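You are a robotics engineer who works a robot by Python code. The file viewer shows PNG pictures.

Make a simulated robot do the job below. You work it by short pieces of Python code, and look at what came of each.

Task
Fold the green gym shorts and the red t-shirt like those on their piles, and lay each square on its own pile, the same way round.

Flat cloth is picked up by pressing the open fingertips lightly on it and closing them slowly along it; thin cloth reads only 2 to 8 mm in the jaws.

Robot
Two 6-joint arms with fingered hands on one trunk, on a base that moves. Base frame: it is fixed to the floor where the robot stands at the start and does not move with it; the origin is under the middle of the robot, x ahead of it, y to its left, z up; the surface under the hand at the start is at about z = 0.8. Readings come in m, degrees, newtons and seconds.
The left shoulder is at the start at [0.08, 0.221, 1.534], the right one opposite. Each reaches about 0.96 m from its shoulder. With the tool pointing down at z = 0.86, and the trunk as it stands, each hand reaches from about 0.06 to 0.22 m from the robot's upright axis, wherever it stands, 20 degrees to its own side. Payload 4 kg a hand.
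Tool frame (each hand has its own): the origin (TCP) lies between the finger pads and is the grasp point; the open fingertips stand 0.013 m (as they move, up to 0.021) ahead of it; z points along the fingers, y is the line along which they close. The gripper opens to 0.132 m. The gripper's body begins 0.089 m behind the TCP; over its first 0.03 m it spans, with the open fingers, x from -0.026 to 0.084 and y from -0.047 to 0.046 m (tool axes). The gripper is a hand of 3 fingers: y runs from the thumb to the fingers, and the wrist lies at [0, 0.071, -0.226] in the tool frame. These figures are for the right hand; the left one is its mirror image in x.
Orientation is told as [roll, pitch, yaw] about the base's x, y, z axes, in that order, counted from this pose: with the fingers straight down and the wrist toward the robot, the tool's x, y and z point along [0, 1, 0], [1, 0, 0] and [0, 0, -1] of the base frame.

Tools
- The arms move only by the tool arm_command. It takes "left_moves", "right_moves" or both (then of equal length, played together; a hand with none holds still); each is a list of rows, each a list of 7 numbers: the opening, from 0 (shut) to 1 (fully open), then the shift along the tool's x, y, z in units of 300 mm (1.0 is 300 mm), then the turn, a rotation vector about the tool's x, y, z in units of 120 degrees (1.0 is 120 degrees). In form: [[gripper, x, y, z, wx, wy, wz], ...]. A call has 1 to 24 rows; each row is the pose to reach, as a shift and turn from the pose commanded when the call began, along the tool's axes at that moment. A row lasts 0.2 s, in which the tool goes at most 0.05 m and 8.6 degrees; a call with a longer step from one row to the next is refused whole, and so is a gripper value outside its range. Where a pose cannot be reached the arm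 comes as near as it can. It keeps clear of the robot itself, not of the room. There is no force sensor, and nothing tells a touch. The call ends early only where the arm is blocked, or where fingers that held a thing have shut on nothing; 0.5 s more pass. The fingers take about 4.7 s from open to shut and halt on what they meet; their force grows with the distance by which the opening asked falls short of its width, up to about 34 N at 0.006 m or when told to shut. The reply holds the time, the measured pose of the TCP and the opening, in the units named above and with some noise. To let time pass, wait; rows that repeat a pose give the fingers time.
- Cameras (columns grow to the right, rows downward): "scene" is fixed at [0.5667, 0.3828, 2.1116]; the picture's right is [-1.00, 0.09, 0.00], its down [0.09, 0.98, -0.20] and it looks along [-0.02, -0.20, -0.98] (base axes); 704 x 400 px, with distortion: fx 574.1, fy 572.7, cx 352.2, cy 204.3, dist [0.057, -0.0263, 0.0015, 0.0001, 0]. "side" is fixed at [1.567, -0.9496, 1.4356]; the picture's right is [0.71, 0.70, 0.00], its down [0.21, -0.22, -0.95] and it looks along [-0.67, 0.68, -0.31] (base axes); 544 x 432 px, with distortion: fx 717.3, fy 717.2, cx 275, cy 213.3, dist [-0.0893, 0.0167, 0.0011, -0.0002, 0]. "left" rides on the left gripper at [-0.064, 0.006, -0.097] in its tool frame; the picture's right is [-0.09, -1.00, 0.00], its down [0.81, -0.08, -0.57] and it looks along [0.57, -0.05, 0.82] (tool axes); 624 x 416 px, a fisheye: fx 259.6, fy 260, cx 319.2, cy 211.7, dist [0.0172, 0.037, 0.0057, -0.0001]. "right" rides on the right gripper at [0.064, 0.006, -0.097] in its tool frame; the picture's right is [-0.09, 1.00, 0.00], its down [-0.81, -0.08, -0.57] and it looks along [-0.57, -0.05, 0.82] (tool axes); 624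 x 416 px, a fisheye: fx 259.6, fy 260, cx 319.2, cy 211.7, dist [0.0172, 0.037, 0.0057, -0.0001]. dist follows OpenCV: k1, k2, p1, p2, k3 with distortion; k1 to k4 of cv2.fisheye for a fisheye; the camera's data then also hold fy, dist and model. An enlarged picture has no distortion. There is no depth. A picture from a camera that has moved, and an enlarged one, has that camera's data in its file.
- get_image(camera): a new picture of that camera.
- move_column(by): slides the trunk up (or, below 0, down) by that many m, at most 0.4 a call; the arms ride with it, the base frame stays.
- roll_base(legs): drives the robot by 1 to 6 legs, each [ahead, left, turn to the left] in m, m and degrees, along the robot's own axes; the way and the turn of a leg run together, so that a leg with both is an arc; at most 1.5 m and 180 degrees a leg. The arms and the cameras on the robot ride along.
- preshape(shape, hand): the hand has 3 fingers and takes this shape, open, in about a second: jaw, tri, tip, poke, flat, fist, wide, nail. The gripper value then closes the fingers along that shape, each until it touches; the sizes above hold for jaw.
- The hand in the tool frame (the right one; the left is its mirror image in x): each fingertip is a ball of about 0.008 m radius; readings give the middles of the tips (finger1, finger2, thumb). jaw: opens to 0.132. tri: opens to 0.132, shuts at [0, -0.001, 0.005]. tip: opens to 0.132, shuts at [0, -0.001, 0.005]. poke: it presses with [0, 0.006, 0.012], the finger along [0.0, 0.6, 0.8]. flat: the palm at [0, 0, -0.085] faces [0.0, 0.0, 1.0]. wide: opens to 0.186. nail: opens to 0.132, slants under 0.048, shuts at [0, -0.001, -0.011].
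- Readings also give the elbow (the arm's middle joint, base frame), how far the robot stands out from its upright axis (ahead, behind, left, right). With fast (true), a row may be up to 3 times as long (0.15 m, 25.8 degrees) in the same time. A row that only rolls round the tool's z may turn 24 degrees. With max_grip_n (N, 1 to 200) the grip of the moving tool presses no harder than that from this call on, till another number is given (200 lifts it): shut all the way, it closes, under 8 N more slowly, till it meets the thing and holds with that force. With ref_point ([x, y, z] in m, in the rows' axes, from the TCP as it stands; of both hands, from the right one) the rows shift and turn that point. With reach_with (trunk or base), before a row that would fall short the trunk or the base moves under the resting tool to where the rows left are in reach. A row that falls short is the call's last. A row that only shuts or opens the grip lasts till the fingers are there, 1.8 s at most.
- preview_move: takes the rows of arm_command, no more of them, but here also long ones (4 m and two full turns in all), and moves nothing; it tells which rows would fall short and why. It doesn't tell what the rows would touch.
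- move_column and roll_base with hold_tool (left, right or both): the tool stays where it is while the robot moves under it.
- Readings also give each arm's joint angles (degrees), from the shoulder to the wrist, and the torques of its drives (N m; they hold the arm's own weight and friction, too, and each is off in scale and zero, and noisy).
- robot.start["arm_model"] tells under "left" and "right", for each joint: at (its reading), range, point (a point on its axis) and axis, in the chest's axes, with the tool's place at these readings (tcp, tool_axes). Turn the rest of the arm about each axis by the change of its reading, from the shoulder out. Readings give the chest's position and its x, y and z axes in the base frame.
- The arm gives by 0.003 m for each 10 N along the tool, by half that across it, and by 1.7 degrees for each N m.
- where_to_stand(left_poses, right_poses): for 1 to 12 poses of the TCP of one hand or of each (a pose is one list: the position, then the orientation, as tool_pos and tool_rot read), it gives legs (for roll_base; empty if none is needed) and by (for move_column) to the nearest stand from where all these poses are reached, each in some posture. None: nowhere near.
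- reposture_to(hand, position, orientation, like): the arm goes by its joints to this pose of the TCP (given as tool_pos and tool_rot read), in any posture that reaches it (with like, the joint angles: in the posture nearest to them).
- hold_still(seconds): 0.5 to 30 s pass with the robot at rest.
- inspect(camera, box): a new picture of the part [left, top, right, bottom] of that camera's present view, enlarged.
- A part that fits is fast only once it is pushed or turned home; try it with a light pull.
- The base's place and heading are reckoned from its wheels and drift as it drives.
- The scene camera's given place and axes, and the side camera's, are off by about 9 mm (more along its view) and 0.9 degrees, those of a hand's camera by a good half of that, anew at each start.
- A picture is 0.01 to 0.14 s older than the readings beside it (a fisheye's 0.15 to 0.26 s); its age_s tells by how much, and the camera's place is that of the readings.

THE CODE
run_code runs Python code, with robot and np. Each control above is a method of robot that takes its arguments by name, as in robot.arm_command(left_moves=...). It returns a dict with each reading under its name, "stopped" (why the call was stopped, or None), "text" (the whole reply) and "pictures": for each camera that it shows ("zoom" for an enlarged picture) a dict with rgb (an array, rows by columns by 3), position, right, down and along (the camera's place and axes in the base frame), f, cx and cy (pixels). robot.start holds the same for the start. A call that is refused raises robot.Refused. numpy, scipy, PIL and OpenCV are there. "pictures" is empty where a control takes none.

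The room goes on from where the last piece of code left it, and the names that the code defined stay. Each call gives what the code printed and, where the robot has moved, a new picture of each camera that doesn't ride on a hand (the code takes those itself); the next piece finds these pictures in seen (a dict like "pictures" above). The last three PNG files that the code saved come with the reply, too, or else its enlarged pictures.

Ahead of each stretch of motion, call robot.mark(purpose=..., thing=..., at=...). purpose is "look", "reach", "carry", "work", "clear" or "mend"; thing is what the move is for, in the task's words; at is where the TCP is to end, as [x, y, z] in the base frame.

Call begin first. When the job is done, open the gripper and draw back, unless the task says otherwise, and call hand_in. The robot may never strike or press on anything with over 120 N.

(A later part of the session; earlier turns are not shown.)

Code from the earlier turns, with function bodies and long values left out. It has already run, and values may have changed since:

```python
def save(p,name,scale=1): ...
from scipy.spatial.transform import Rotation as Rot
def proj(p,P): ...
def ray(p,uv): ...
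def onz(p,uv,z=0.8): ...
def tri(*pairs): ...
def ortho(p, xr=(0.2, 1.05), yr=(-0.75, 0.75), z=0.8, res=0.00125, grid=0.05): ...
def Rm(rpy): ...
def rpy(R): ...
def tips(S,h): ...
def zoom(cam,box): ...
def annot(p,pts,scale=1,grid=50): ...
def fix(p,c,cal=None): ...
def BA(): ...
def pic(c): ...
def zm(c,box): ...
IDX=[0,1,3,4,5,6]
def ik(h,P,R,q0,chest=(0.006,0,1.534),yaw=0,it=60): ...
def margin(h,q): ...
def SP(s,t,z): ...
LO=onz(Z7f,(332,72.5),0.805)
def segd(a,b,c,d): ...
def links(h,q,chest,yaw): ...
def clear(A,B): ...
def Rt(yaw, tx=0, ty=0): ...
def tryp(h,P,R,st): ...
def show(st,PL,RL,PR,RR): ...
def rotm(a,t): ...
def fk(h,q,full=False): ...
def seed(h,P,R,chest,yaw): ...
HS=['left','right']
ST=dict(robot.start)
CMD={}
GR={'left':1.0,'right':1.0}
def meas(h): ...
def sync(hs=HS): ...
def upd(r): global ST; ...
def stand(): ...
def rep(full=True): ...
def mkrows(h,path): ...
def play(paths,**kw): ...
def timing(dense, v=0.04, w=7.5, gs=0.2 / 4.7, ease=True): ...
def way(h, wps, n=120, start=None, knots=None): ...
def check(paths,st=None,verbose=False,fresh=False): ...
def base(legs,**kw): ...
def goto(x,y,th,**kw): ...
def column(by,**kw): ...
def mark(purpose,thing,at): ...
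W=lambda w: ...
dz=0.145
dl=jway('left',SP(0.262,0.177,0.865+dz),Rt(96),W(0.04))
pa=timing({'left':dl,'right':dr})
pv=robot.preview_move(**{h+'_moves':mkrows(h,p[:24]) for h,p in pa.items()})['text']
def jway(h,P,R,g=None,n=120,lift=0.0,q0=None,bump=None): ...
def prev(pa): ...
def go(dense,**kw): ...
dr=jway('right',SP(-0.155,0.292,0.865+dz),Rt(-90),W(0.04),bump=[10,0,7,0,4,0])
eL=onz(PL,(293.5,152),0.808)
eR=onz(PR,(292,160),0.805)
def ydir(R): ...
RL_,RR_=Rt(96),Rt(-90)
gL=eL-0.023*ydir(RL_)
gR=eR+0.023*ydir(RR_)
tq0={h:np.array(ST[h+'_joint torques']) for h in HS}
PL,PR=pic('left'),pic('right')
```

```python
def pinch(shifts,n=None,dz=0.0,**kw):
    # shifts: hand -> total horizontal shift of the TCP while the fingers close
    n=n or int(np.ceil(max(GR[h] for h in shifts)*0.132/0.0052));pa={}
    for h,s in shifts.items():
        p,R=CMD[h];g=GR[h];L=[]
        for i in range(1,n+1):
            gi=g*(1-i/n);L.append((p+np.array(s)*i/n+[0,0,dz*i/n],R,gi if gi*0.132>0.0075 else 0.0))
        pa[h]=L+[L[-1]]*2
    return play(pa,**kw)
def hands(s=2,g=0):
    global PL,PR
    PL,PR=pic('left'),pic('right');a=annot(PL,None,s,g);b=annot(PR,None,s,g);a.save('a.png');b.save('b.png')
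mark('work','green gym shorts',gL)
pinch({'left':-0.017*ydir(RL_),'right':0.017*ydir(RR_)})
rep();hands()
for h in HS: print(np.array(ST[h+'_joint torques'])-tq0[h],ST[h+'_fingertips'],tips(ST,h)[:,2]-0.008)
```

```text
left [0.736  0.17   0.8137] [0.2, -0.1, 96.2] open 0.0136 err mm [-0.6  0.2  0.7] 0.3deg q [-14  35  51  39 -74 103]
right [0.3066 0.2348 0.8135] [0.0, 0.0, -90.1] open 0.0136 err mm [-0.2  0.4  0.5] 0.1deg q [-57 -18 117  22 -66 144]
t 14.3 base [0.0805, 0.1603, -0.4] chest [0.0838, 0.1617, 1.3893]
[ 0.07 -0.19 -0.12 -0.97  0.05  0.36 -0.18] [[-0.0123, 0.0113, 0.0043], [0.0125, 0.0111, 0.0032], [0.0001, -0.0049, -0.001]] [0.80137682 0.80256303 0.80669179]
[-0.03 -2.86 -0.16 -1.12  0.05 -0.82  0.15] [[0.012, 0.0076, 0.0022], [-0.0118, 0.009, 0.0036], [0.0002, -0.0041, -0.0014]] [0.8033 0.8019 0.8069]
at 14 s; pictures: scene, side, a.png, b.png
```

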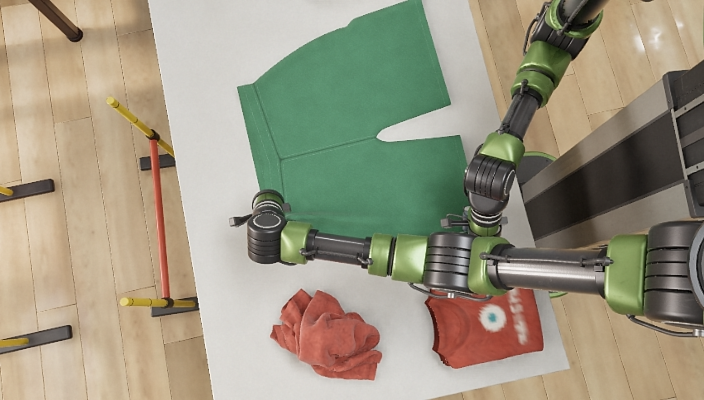

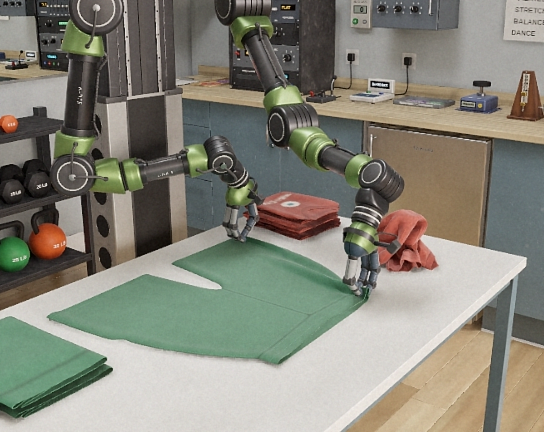

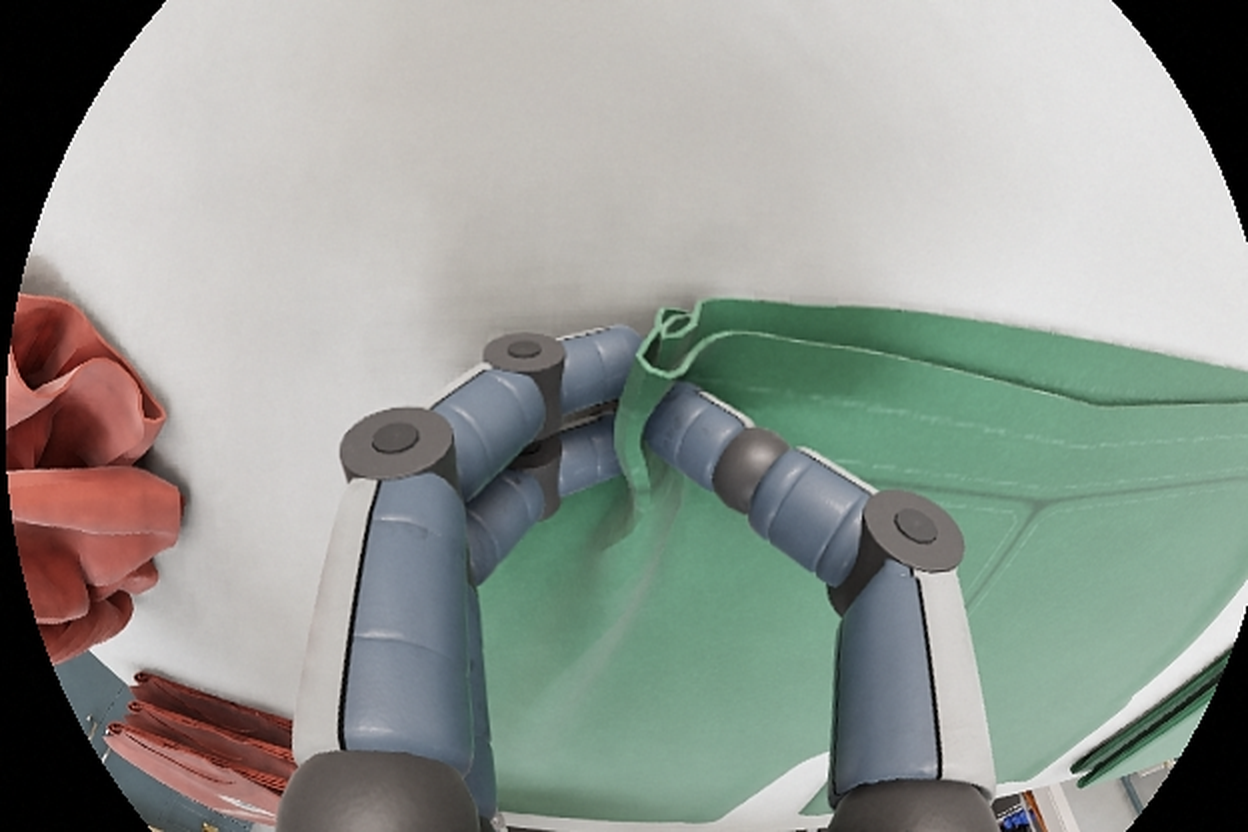

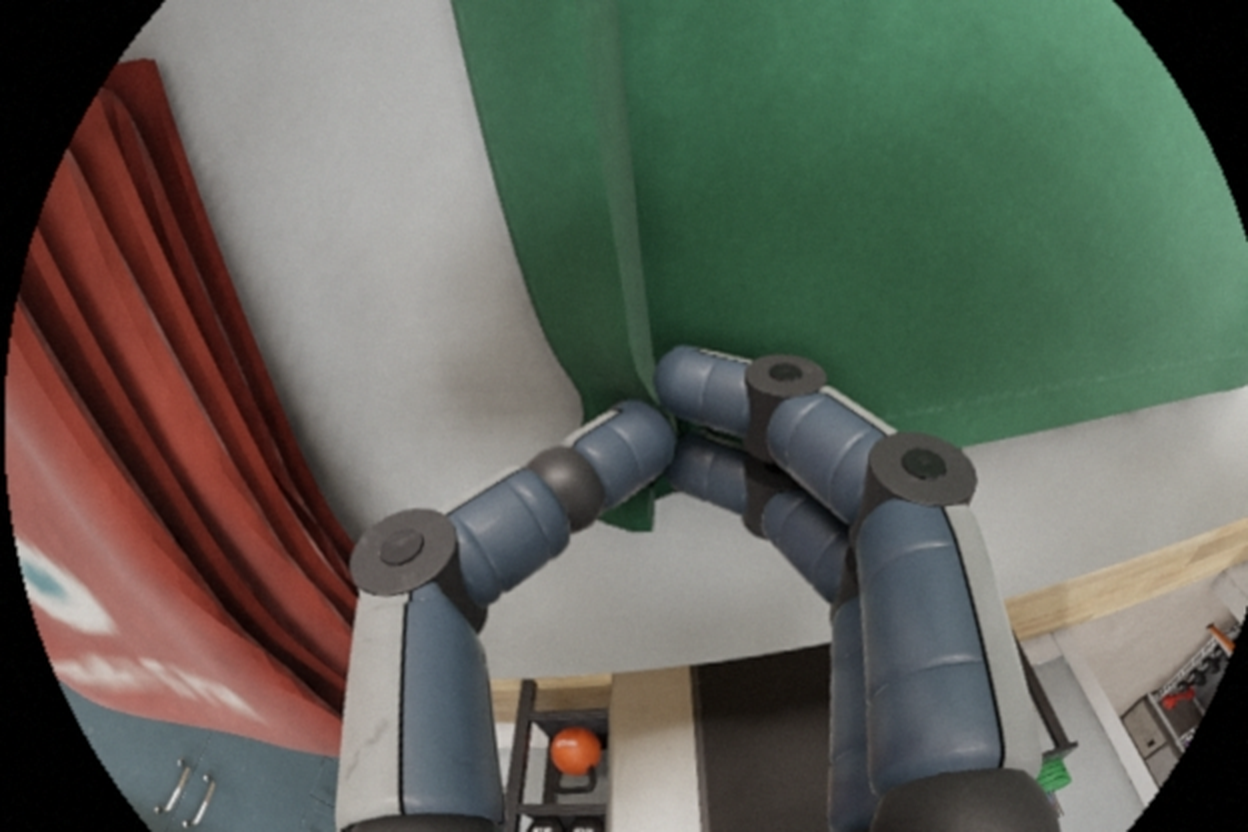

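```python
annot(zm('right',[250,140,410,290]),None,1.5,0).save('a.png')
annot(zm('side',[210,205,290,260]),None,1.5,0).save('b.png')
ortho(pic('scene'),xr=(0.2,0.9),yr=(-0.45,0.45),res=0.0008,z=0.804).save('c.png')
```

```text
at 14 s; pictures: a.png, b.png, c.png
```

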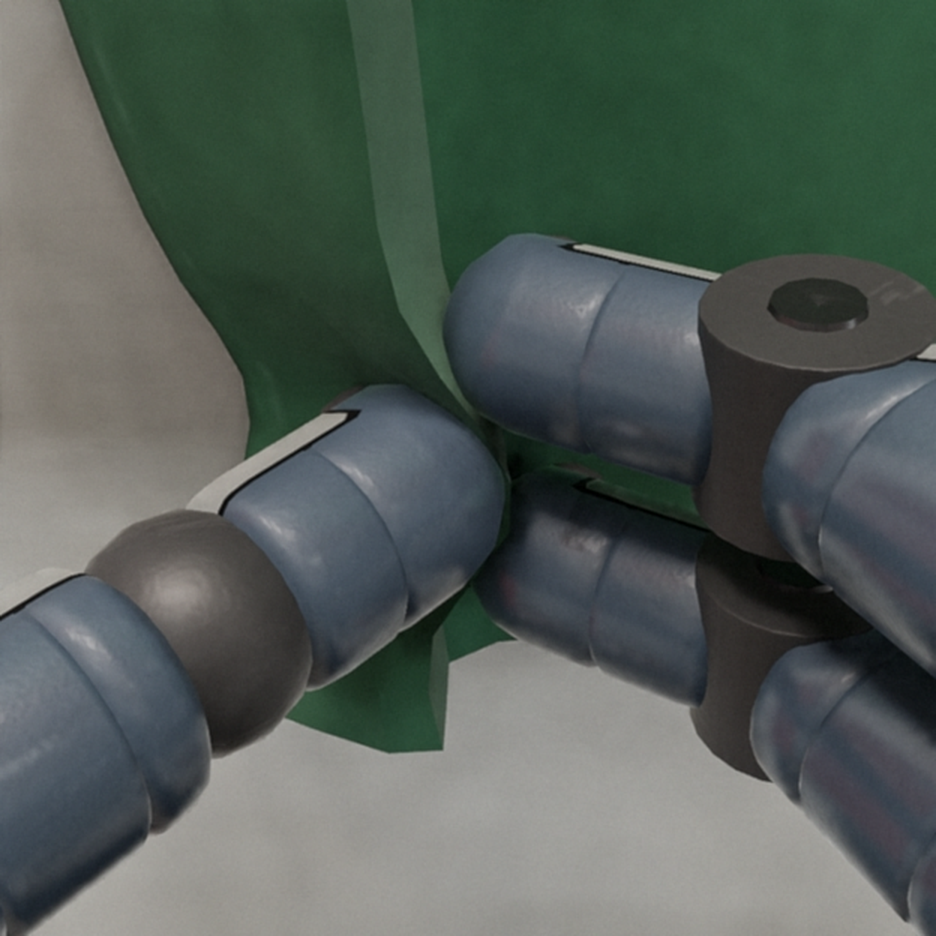

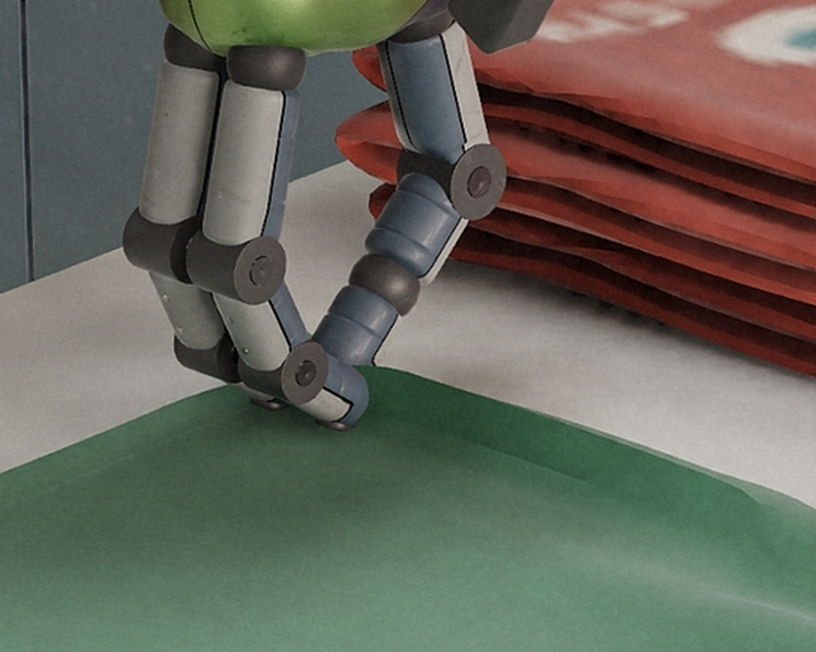

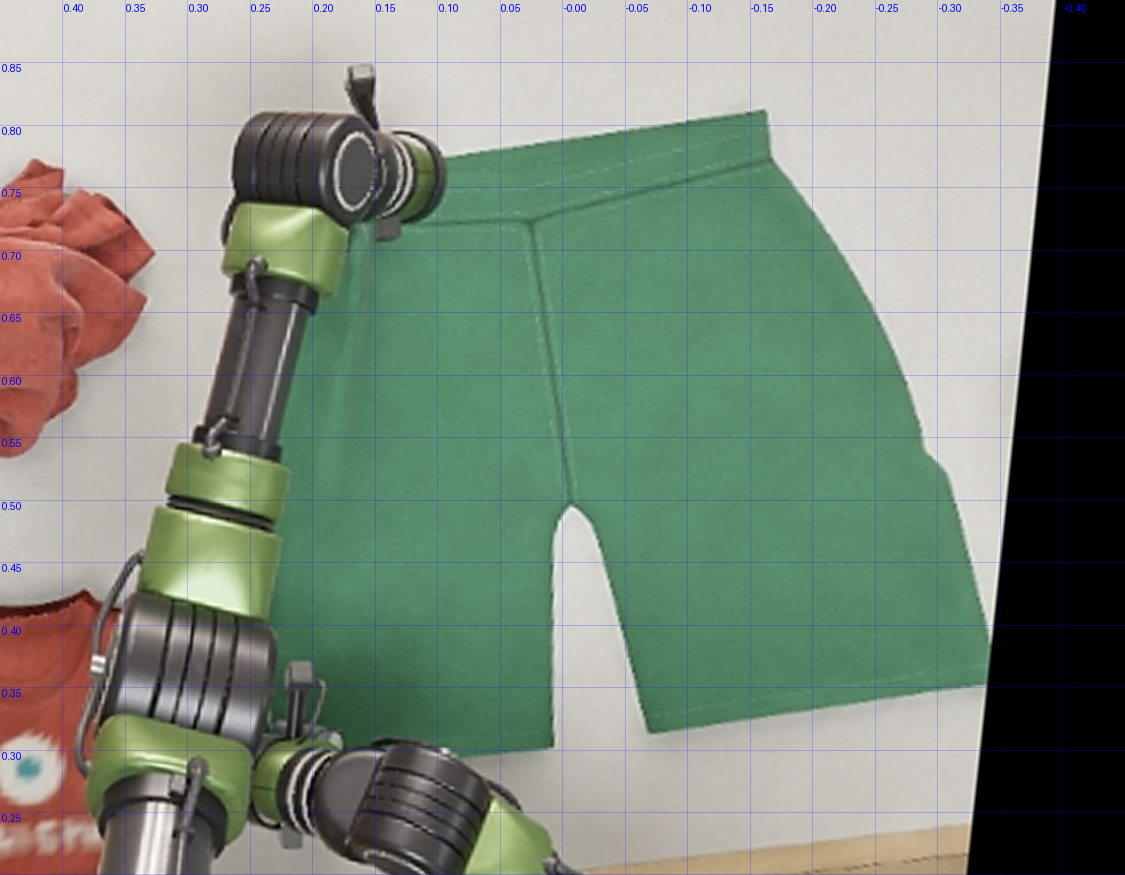

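```python
C0=np.array([0.496,-0.007]);ang=np.radians(8.3);dS=np.array([np.cos(ang),np.sin(ang)]);nS=np.array([-dS[1],dS[0]])
def st_(p): return (p[:2]-C0)@dS,(p[:2]-C0)@nS
sL,tL=st_(CMD['left'][0]);sR,tR=st_(CMD['right'][0]);print(sL,tL,sR,tR)
for st in [(0.08,-0.05,0,1.39),(0.10,-0.05,0,1.39),(0.09,-0.08,0,1.39)]:
    for ll,lr,yr in [(0,0,-84),(10,10,-84),(15,15,-80)]:
        show(st,SP(sL,-0.135,0.825),Rt(100,0,ll),SP(sR,-0.258,0.825),Rt(yr,0,lr))
mark('work','green gym shorts',SP(sL,-0.135,0.825))
go({'left':way('left',[(SP(sL,0.132,0.835),),(SP(sL,0.122,0.852),)]),'right':way('right',[(SP(sR,0.255,0.845),),(SP(sR,0.232,0.88),)])},v=0.02)
rep();hands()
```

```text
0.26362653560317933 0.1402543376178666 -0.15240539993728353 0.266236784790276
(0.08, -0.05, 0, 1.39) L [-19  60   4  45 -52  94] 0.007 R [  20  -20  121   39 -114   77] 0.000 clear 0.299 elb z 1.24 1.03
(0.08, -0.05, 0, 1.39) L [-20  40  41  38 -57 102] 0.000 R [  23  -26  124   40 -107   66] 0.000 clear 0.282 elb z 1.13 1.04
(0.08, -0.05, 0, 1.39) L [-20  36  48  37 -55 101] 0.000 R [  25  -28  125   40 -106   58] 0.000 clear 0.275 elb z 1.11 1.04
(0.1, -0.05, 0, 1.39) L [-19  46  31  40 -62 105] 0.000 R [  21  -23  123   39 -115   75] 0.000 clear 0.297 elb z 1.16 1.03
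(0.1, -0.05, 0, 1.39) L [-20  35  50  36 -60 106] 0.000 R [  26  -29  126   39 -108   64] 0.000 clear 0.278 elb z 1.11 1.04
(0.1, -0.05, 0, 1.39) L [-21  32  56  35 -57 104] 0.000 R [  27  -31  127   39 -107   55] 0.000 clear 0.273 elb z 1.09 1.05
(0.09, -0.08, 0, 1.39) L [-16  46  31  40 -64 102] 0.000 R [  13  -23  123   40 -110   81] 0.000 clear 0.288 elb z 1.16 1.03
(0.09, -0.08, 0, 1.39) L [-17  35  50  37 -62 103] 0.000 R [  16  -29  126   40 -102   71] 0.000 clear 0.267 elb z 1.11 1.04
(0.09, -0.08, 0, 1.39) L [-18  31  56  36 -59 101] 0.000 R [  17  -32  127   40 -100   63] 0.000 clear 0.262 elb z 1.09 1.05
rows 6 clear 0.068 min elbow/wrist z 1.020 {'left': 'err 0.0002 margin 38 jump 2 minz 0.819', 'right': 'err 0.0001 margin 17 jump 3 minz 0.821'}
left [0.7386 0.1519 0.8516] [0.2, -0.1, 96.3] open 0.0132 err mm [-0.7  0.1 -0.4] 0.4deg q [-16  35  57  38 -78 109]
right [0.3116 0.1998 0.8791] [0.0, -0.1, -90.0] open 0.012 err mm [-0.1 -0.8 -0.9] 0.1deg q [-52 -20 130  24 -78 144]
t 16.1 base [0.0805, 0.1603, -0.4] chest [0.0844, 0.1613, 1.3893]
at 16 s; pictures: scene, side, a.png, b.png
```

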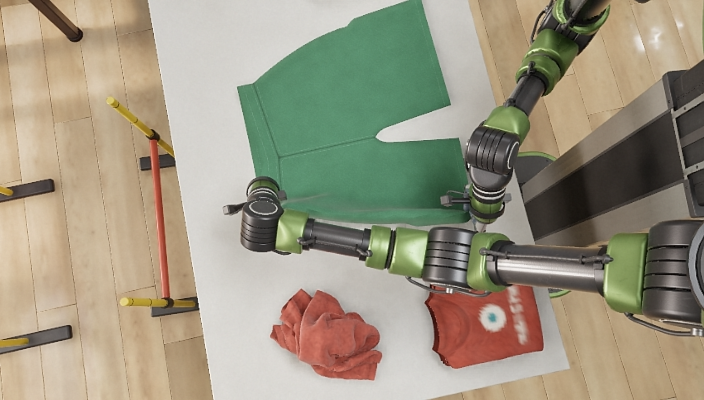

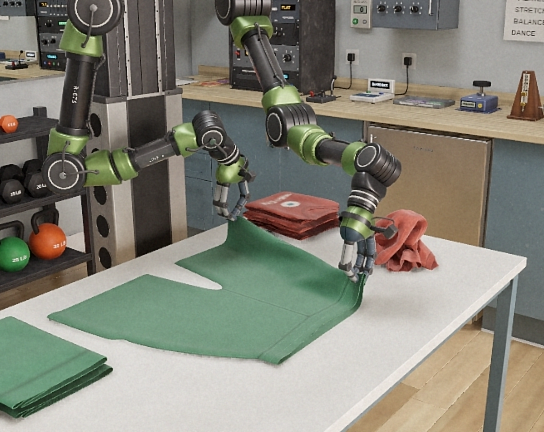

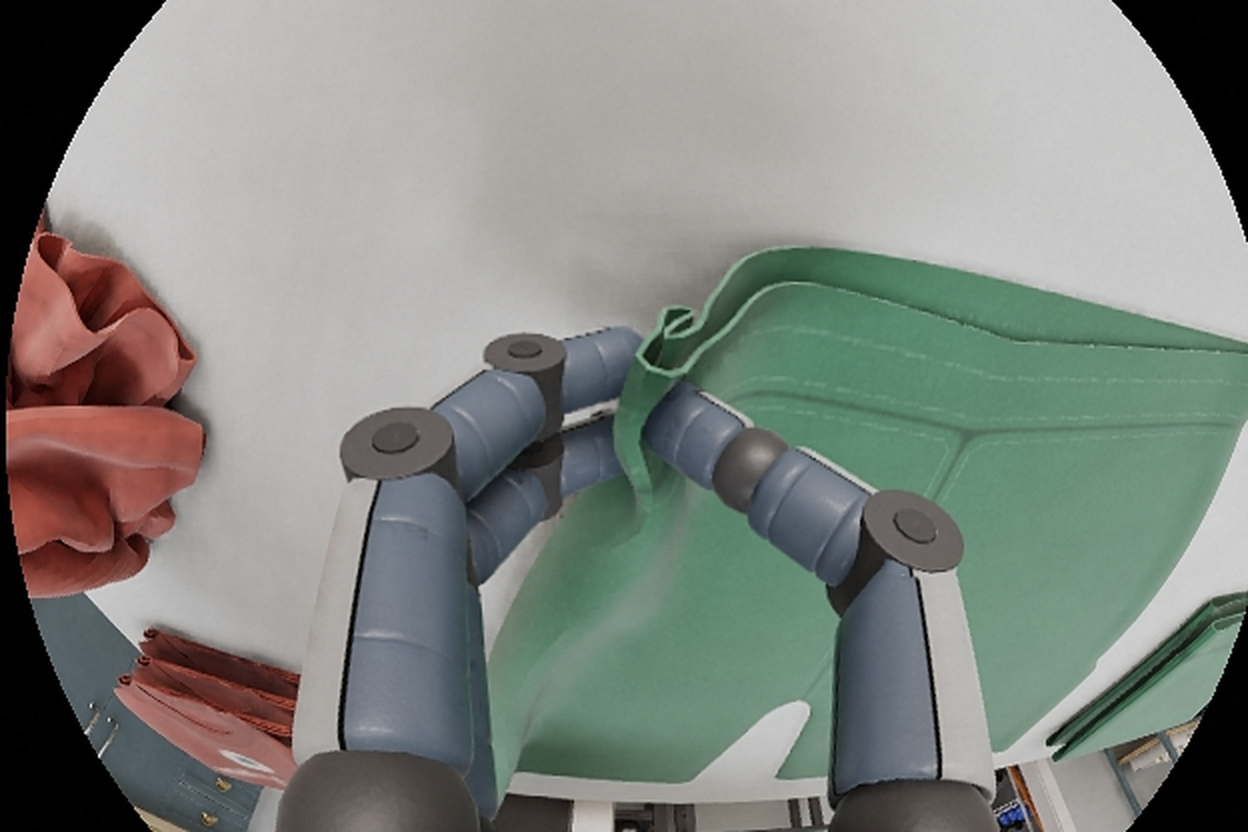

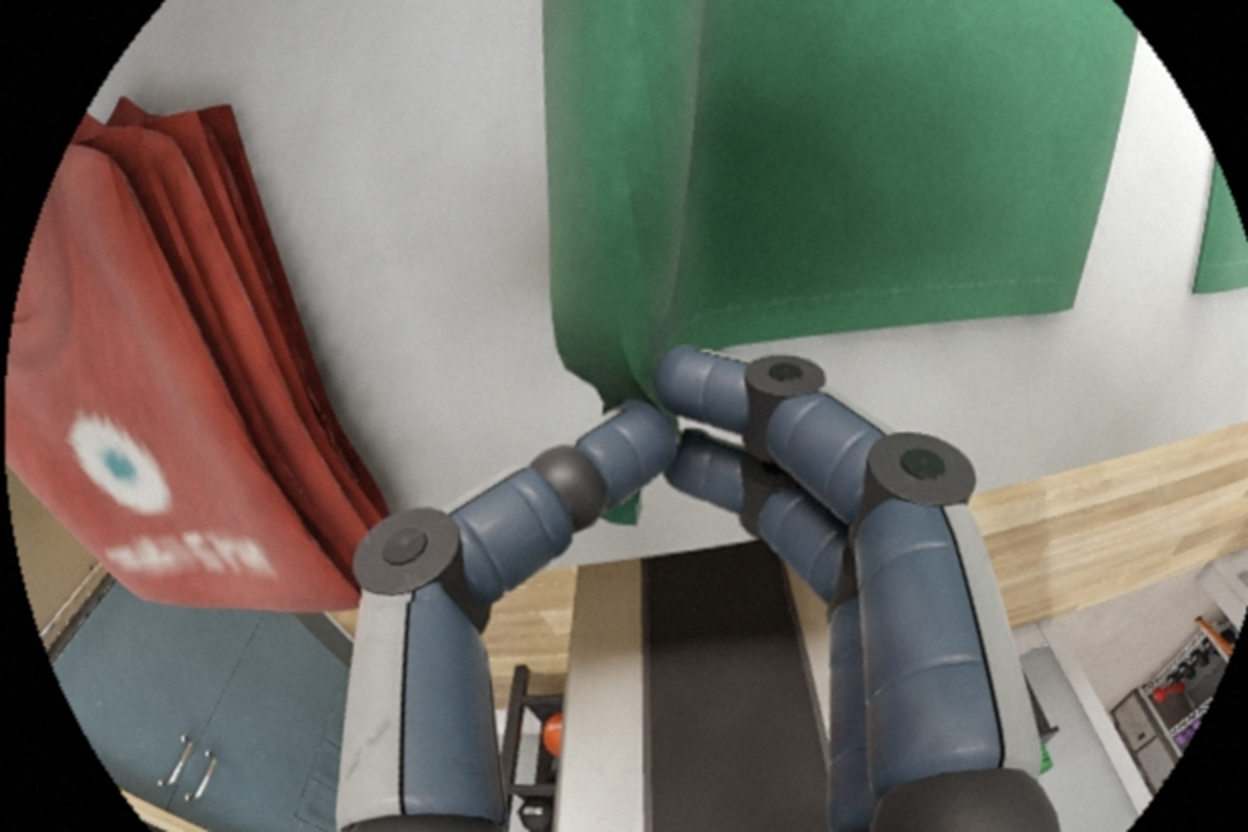

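```python
st=stand()
for z in (0.95,0.98,1.01,1.04):
  for tx,ty,yr in [(0,0,-90),(0,15,-90),(0,30,-90),(20,15,-90),(-20,15,-90),(0,15,-105)]:
    q,e,Lk=tryp('right',SP(sR,0.12,z),Rt(yr,tx,ty),st);q2,e2,L2=tryp('left',SP(sL,0.105,0.875),Rt(96),st)
    print(z,tx,ty,yr,q[IDX].round().astype(int),'%.3f'%e,'%.3f'%clear(Lk,L2),Lk[1].round(2))
```

```text
0.95 0 0 -90 [-25 -25 146  36 -99 128] 0.000 0.121 [ 0.04 -0.11  1.03]
0.95 0 15 -90 [-36 -36 147  25 -79 123] 0.028 0.140 [ 0.   -0.17  1.06]
0.95 0 30 -90 [-54 -46 147   5 -55 132] 0.026 0.157 [ 0.01 -0.26  1.1 ]
0.95 20 15 -90 [ -4 -42 146  59 -84  92] 0.000 0.167 [-0.07 -0.07  1.09]
0.95 -20 15 -90 [-56 -24 145   1 -97 141] 0.000 0.103 [ 0.09 -0.16  1.03]
0.95 0 15 -105 [-41 -40 147  15 -68 140] 0.033 0.142 [-0.   -0.2   1.08]
0.98 0 0 -90 [ -25  -22  147   37 -104  132] 0.020 0.117 [ 0.06 -0.11  1.03]
0.98 0 15 -90 [-36 -35 147  24 -85 126] 0.069 0.141 [ 0.01 -0.16  1.06]
0.98 0 30 -90 [-54 -46 147   5 -61 133] 0.076 0.167 [ 0.02 -0.26  1.1 ]
0.98 20 15 -90 [ -4 -41 147  58 -87  97] 0.033 0.167 [-0.06 -0.07  1.08]
0.98 -20 15 -90 [ -56  -21  147    1 -104  141] 0.017 0.097 [ 0.1  -0.14  1.03]
0.98 0 15 -105 [-41 -38 147  14 -74 142] 0.077 0.146 [ 0.01 -0.19  1.07]
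1.01 0 0 -90 [ -25  -19  147   39 -110  137] 0.046 0.112 [ 0.08 -0.1   1.02]
1.01 0 15 -90 [-36 -32 147  24 -92 129] 0.106 0.140 [ 0.02 -0.16  1.05]
1.01 0 30 -90 [-54 -45 147   4 -67 133] 0.127 0.177 [ 0.02 -0.25  1.1 ]
1.01 20 15 -90 [ -4 -40 147  58 -91 102] 0.074 0.167 [-0.05 -0.07  1.08]
1.01 -20 15 -90 [ -56  -17  147    1 -112  141] 0.042 0.090 [ 0.12 -0.12  1.02]
1.01 0 15 -105 [-41 -36 147  14 -81 144] 0.118 0.148 [ 0.01 -0.18  1.06]
1.04 0 0 -90 [ -25  -14  147   41 -115  142] 0.063 0.103 [ 0.11 -0.08  1.02]
1.04 0 15 -90 [-36 -28 147  25 -99 132] 0.138 0.133 [ 0.04 -0.14  1.04]
1.04 0 30 -90 [-54 -45 147   4 -73 133] 0.178 0.188 [ 0.02 -0.25  1.1 ]
1.04 20 15 -90 [ -4 -38 147  59 -94 108] 0.114 0.167 [-0.04 -0.07  1.07]
1.04 -20 15 -90 [ -56  -13  147    1 -115  141] 0.050 0.073 [ 0.13 -0.1   1.02]
1.04 0 15 -105 [-41 -33 147  14 -89 146] 0.156 0.145 [ 0.03 -0.17  1.05]
at 16 s; pictures: none, as the robot has not moved
```

```python
for z in (0.96,0.98,1.0):
    q,e,Lk=tryp('right',SP(sR,0.175,z),Rt(-90),st);print(z,q[IDX].round().astype(int),'%.3f'%e,'%.3f'%clear(Lk,L2))
d1={'left':way('left',[(SP(sL,0.11,0.872),),(SP(sL,0.102,0.885),)]),'right':way('right',[(SP(sR,0.2,0.945),),(SP(sR,0.175,0.985),)])}
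p1=timing(d1,v=0.03);check(p1);prev(p1)
sh=np.array([0.012,-0.215,0]);st2=(st[0]+sh[0],st[1]+sh[1],st[2],st[3])
sl=(p1['left'][-1][0]+sh,p1['left'][-1][1],0);sr=(p1['right'][-1][0]+sh,p1['right'][-1][1],0);print(st_(sl[0]),st_(sr[0]))
def down2(sl,sr):
    return {'left':way('left',[(SP(sL,-0.115,0.868),Rt(98,0,3)),(SP(sL,-0.122,0.853),Rt(99,0,7)),(SP(sL,-0.127,0.838),Rt(100,0,10))],start=sl),
            'right':way('right',[(SP(sR,-0.115,0.925),Rt(-92,0,6)),(SP(sR,-0.19,0.885),Rt(-88,0,12)),(SP(sR,-0.25,0.842),Rt(-84,0,12))],start=sr)}
check(timing(down2(sl,sr),v=0.03),st2,verbose=True,fresh=True)
```

```text
0.96 [-40 -20 144  30 -95 140] 0.000 0.074
0.98 [-40 -18 147  30 -99 142] 0.000 0.070
1.0 [ -40  -16  147   31 -103  145] 0.015 0.066
rows 6 clear 0.060 min elbow/wrist z 1.021 {'left': 'err 0.0001 margin 35 jump 1 minz 0.856', 'right': 'err 0.0022 margin 0 jump 5 minz 0.892'}
right hand would fall short: row 6 (row 6: joint 3 at its end (1 is at the shoulder); short by 0.008 m and 0.0 degrees; the last pose is in reach with the trunk moved by 0.05 m; with reach_with the robot looks for a place from which the rows are in reach)
left fingertips at the last pose, as now bent (base frame): [[0.753, 0.144, 0.88], [0.729, 0.142, 0.881], [0.743, 0.127, 0.885]]
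right fingertips at the last pose, as now bent (base frame): [[0.332, 0.135, 0.981], [0.308, 0.135, 0.982], [0.32, 0.148, 0.986]]
(np.float64(0.24446426185679782), np.float64(-0.1124803190618401)) (np.float64(-0.17156767368366513), np.float64(-0.03948031906184013))
0 left [ 0.758 -0.083  0.882] [-17  38  57  37 -79 111] 0.000
0 right [ 0.337 -0.081  0.975] [-37 -20 147  31 -98 140] 0.000
1 left [ 0.766 -0.083  0.877] [-17  38  55  37 -77 110] 0.000
1 right [ 0.348 -0.102  0.956] [-32 -23 146  32 -95 132] 0.000
2 left [ 0.771 -0.083  0.872] [-17  39  53  37 -75 109] 0.000
2 right [ 0.357 -0.124  0.938] [-26 -27 144  33 -93 125] 0.000
3 left [ 0.774 -0.083  0.867] [-17  38  53  37 -73 109] 0.000
3 right [ 0.363 -0.148  0.922] [-19 -30 143  35 -91 116] 0.000
4 left [ 0.774 -0.085  0.862] [-17  37  54  36 -71 109] 0.000
4 right [ 0.367 -0.174  0.908] [-11 -32 142  38 -92 105] 0.000
5 left [ 0.774 -0.088  0.856] [-18  36  54  36 -69 108] 0.000
5 right [ 0.37  -0.201  0.894] [ -2 -34 140  40 -94  94] 0.000
6 left [ 0.775 -0.09   0.851] [-18  36  55  36 -67 108] 0.000
6 right [ 0.374 -0.226  0.879] [  7 -34 138  41 -98  83] 0.000
7 left [ 0.775 -0.093  0.845] [-18  35  55  36 -66 107] 0.000
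7 right [ 0.378 -0.251  0.862] [  15  -33  134   41 -102   75] 0.000
8 left [ 0.775 -0.094  0.84 ] [-19  34  55  36 -64 107] 0.000
8 right [ 0.38  -0.268  0.849] [  20  -31  131   41 -105   69] 0.000
9 left [ 0.775 -0.095  0.838] [-19  34  55  36 -63 107] 0.000
9 right [ 0.381 -0.276  0.842] [  22  -31  130   41 -106   66] 0.000
rows 10 clear 0.078 min elbow/wrist z 1.023 {'left': 'err 0.0002 margin 36 jump 2 minz 0.838', 'right': 'err 0.0001 margin 0 jump 11 minz 0.842'}
at 16 s; pictures: scene, side
```

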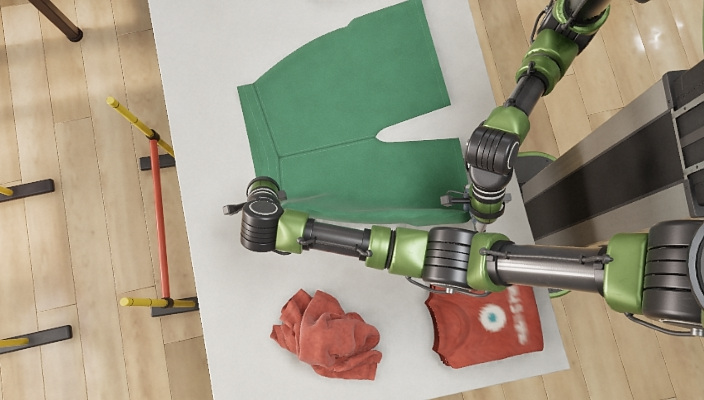

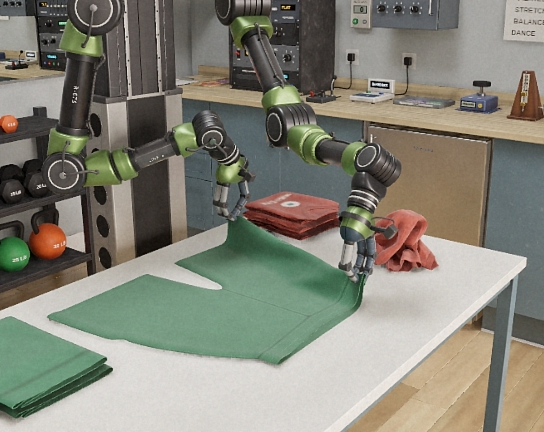

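```python
ok=go({'left':way('left',[(SP(sL,0.11,0.868),),(SP(sL,0.103,0.88),)]),'right':way('right',[(SP(sR,0.203,0.935),),(SP(sR,0.18,0.968),)])},v=0.03)
if ok:
    base([[0.022,-0.205,0]]);rep();print(st_(CMD['left'][0]),st_(CMD['right'][0]))
    mid=pic('side');save(mid,'c.png',2)
    go({'left':way('left',[(SP(sL,-0.107,0.868),Rt(98,0,3)),(SP(sL,-0.114,0.857),Rt(99,0,7))]),'right':way('right',[(SP(sR,-0.115,0.92),Rt(-92,0,6)),(SP(sR,-0.215,0.875),Rt(-87,0,12))])},v=0.03)
    rep();hands()
```

```text
rows 5 clear 0.062 min elbow/wrist z 1.023 {'left': 'err 0.0001 margin 36 jump 1 minz 0.856', 'right': 'err 0.0000 margin 2 jump 5 minz 0.893'}
left [ 0.7656 -0.0731  0.879 ] [0.2, -0.4, 96.5] open 0.0132 err mm [0. 0. 0.] 0.0deg q [-17  36  59  37 -80 112]
right [ 0.3431 -0.0597  0.9669] [0.0, 0.2, -89.7] open 0.0112 err mm [0. 0. 0.] 0.0deg q [-42 -20 146  29 -96 143]
t 19.4 base [0.1074, -0.0467, 0.4] chest [0.1088, -0.052, 1.3893]
(np.float64(0.25723420784682977), np.float64(-0.10432608644732125)) (np.float64(-0.1589060649413967), np.float64(-0.030075945950885894))
rows 9 clear 0.077 min elbow/wrist z 1.026 {'left': 'err 0.0001 margin 36 jump 2 minz 0.857', 'right': 'err 0.0000 margin 2 jump 10 minz 0.875'}
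right hand would fall short: row 8, 9 (row 8: the arm would meet the robot's body; short by 0.008 m and 1.0 degrees; no clear posture reaches the last pose from here; it does with the base -0.071 m ahead and 0.071 to the left; it does with the tool turned by [-10.0, -11.0, -2.0] degrees about the base axes; with reach_with the robot looks for a place from which the rows are in reach)
left fingertips at the last pose, as now bent (base frame): [[0.783, -0.066, 0.855], [0.76, -0.07, 0.853], [0.774, -0.084, 0.859]]
right fingertips at the last pose, as now bent (base frame): [[0.388, -0.247, 0.876], [0.365, -0.248, 0.871], [0.375, -0.235, 0.878]]
left [ 0.7656 -0.0731  0.879 ] [0.2, -0.4, 96.5] open 0.0132 err mm [0. 0. 0.] 0.0deg q [-17  36  59  37 -80 112]
right [ 0.3431 -0.0597  0.9669] [0.0, 0.2, -89.7] open 0.0112 err mm [0. 0. 0.] 0.0deg q [-42 -20 146  29 -96 143]
t 19.4 base [0.1074, -0.0467, 0.4] chest [0.1088, -0.052, 1.3893]
at 20 s; pictures: scene, side, c.png, a.png, b.png
```

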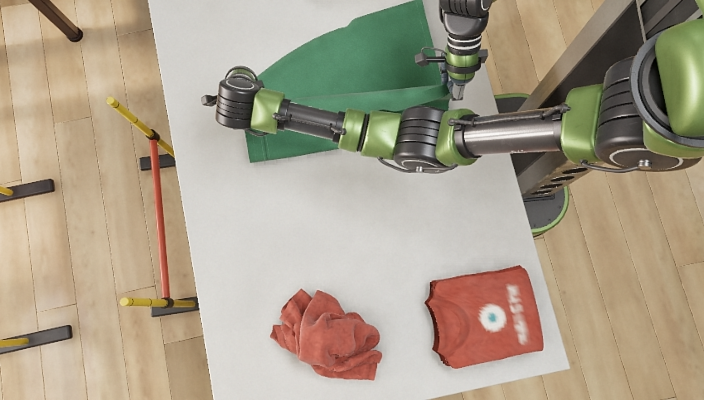

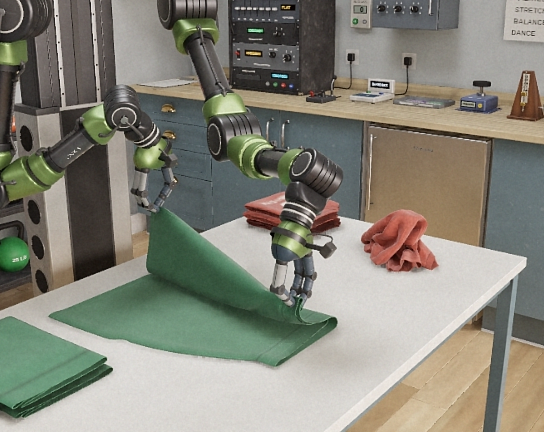

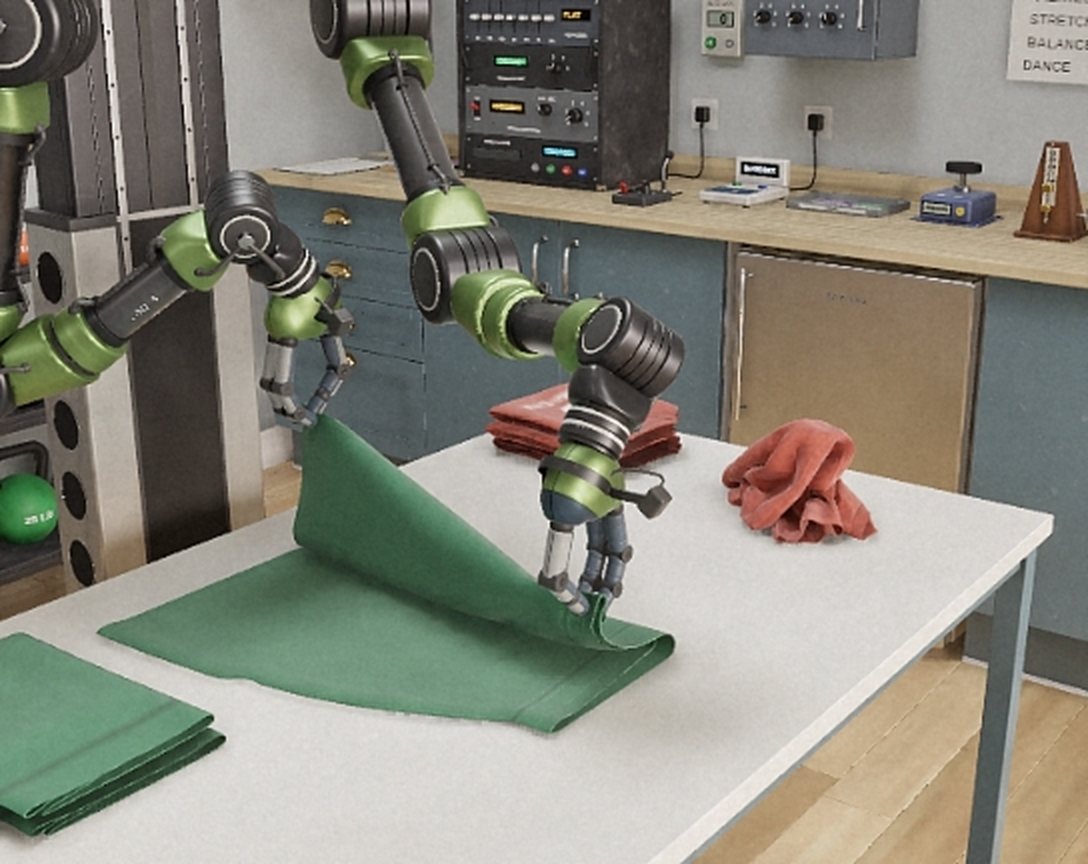

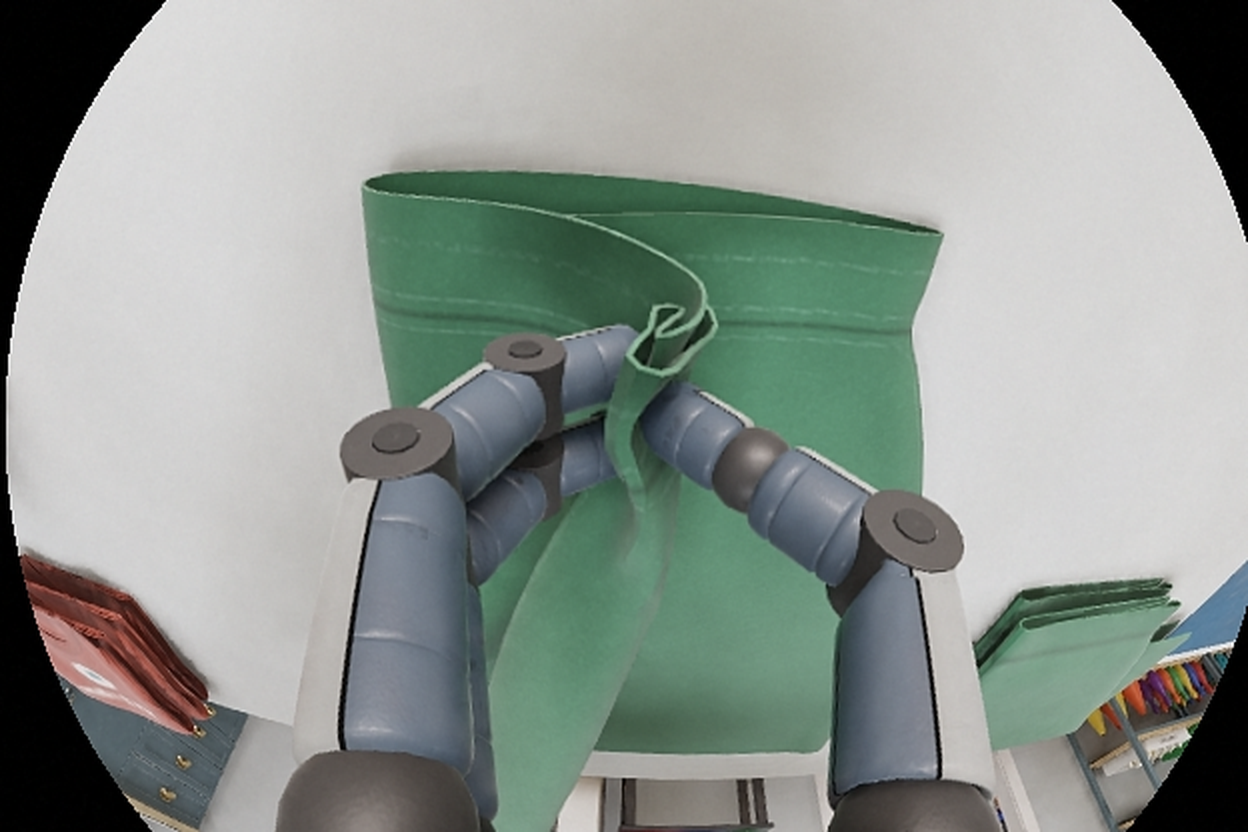

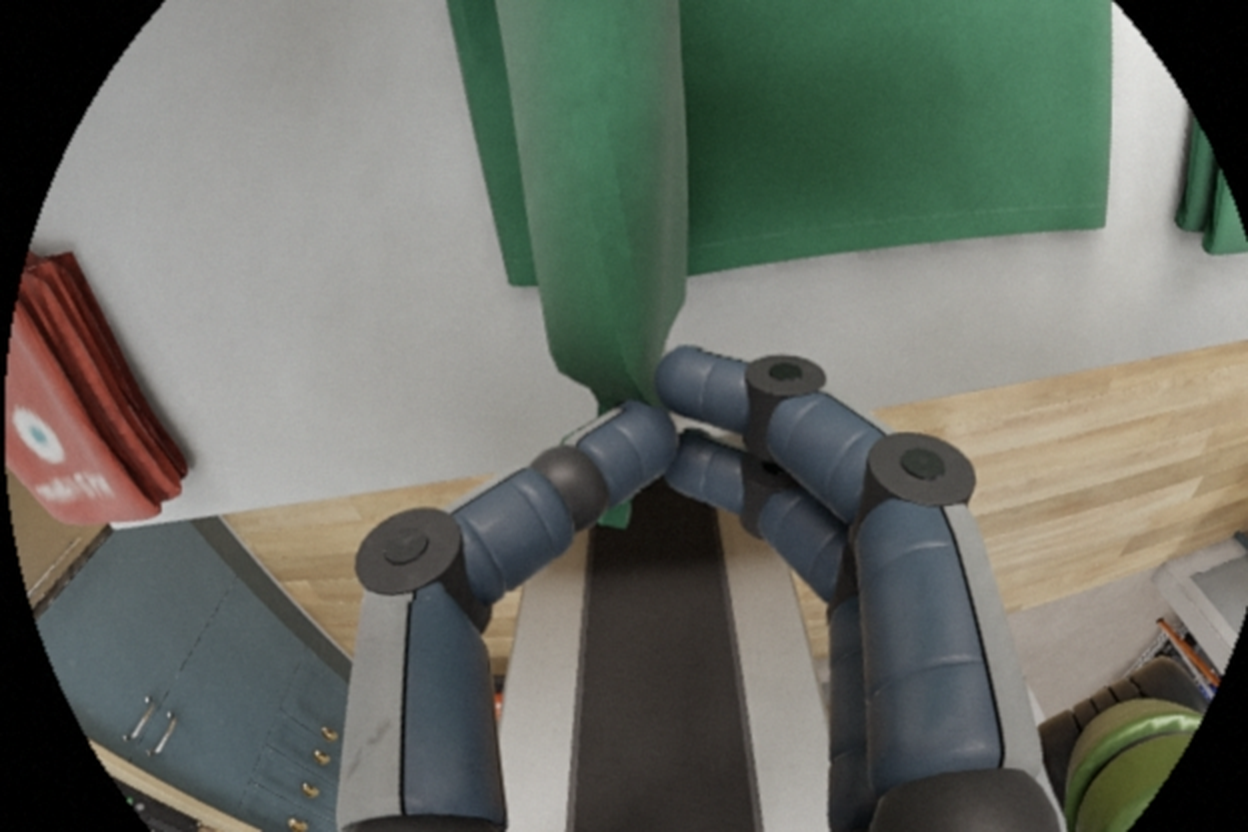

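```python
base([[0.0,-0.115,0]],hold_tool='left');rep();print(st_(CMD['left'][0]),st_(CMD['right'][0]))
go({'left':way('left',[(SP(sL,-0.109,0.868),Rt(98,0,0)),(SP(sL,-0.116,0.855),Rt(100,0,0))]),'right':way('right',[(SP(sR,-0.19,0.92),Rt(-88,0,0)),(SP(sR,-0.232,0.868),Rt(-82,0,0))])},v=0.03)
rep();hands(2,50)
ortho(pic('scene'),xr=(0.2,0.9),yr=(-0.45,0.25),res=0.0008,z=0.804).save('c.png')
```

```text
left [ 0.7631 -0.0705  0.8793] [0.3, -0.1, 96.6] open 0.0128 err mm [0. 0. 0.] 0.0deg q [ -6  32  67  39 -89 106]
right [ 0.3427 -0.1718  0.967 ] [0.0, -0.1, -89.7] open 0.0112 err mm [0. 0. 0.] 0.0deg q [-42 -20 146  29 -96 142]
t 24.2 base [0.1044, -0.1604, 0.0] chest [0.1072, -0.1601, 1.3893]
(np.float64(0.25513571949675995), np.float64(-0.10139242889323949)) (np.float64(-0.1754842053892334), np.float64(-0.140944044425117))
rows 7 clear 0.111 min elbow/wrist z 1.024 {'left': 'err 0.0001 margin 27 jump 3 minz 0.855', 'right': 'err 0.0000 margin 3 jump 7 minz 0.868'}
left [ 0.7734 -0.0844  0.8546] [-0.1, -0.2, 99.8] open 0.0126 err mm [-0.2 -0.7 -0.4] 0.3deg q [ -8  33  61  38 -82 106]
right [ 0.3786 -0.2592  0.8682] [-0.2, -0.1, -82.0] open 0.0112 err mm [-0.1 -0.6  0.2] 0.2deg q [-14 -26 132  40 -98 105]
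t 26.1 base [0.1044, -0.1604, 0.0] chest [0.1072, -0.1608, 1.3893]
at 26 s; pictures: scene, side, a.png, b.png, c.png
```

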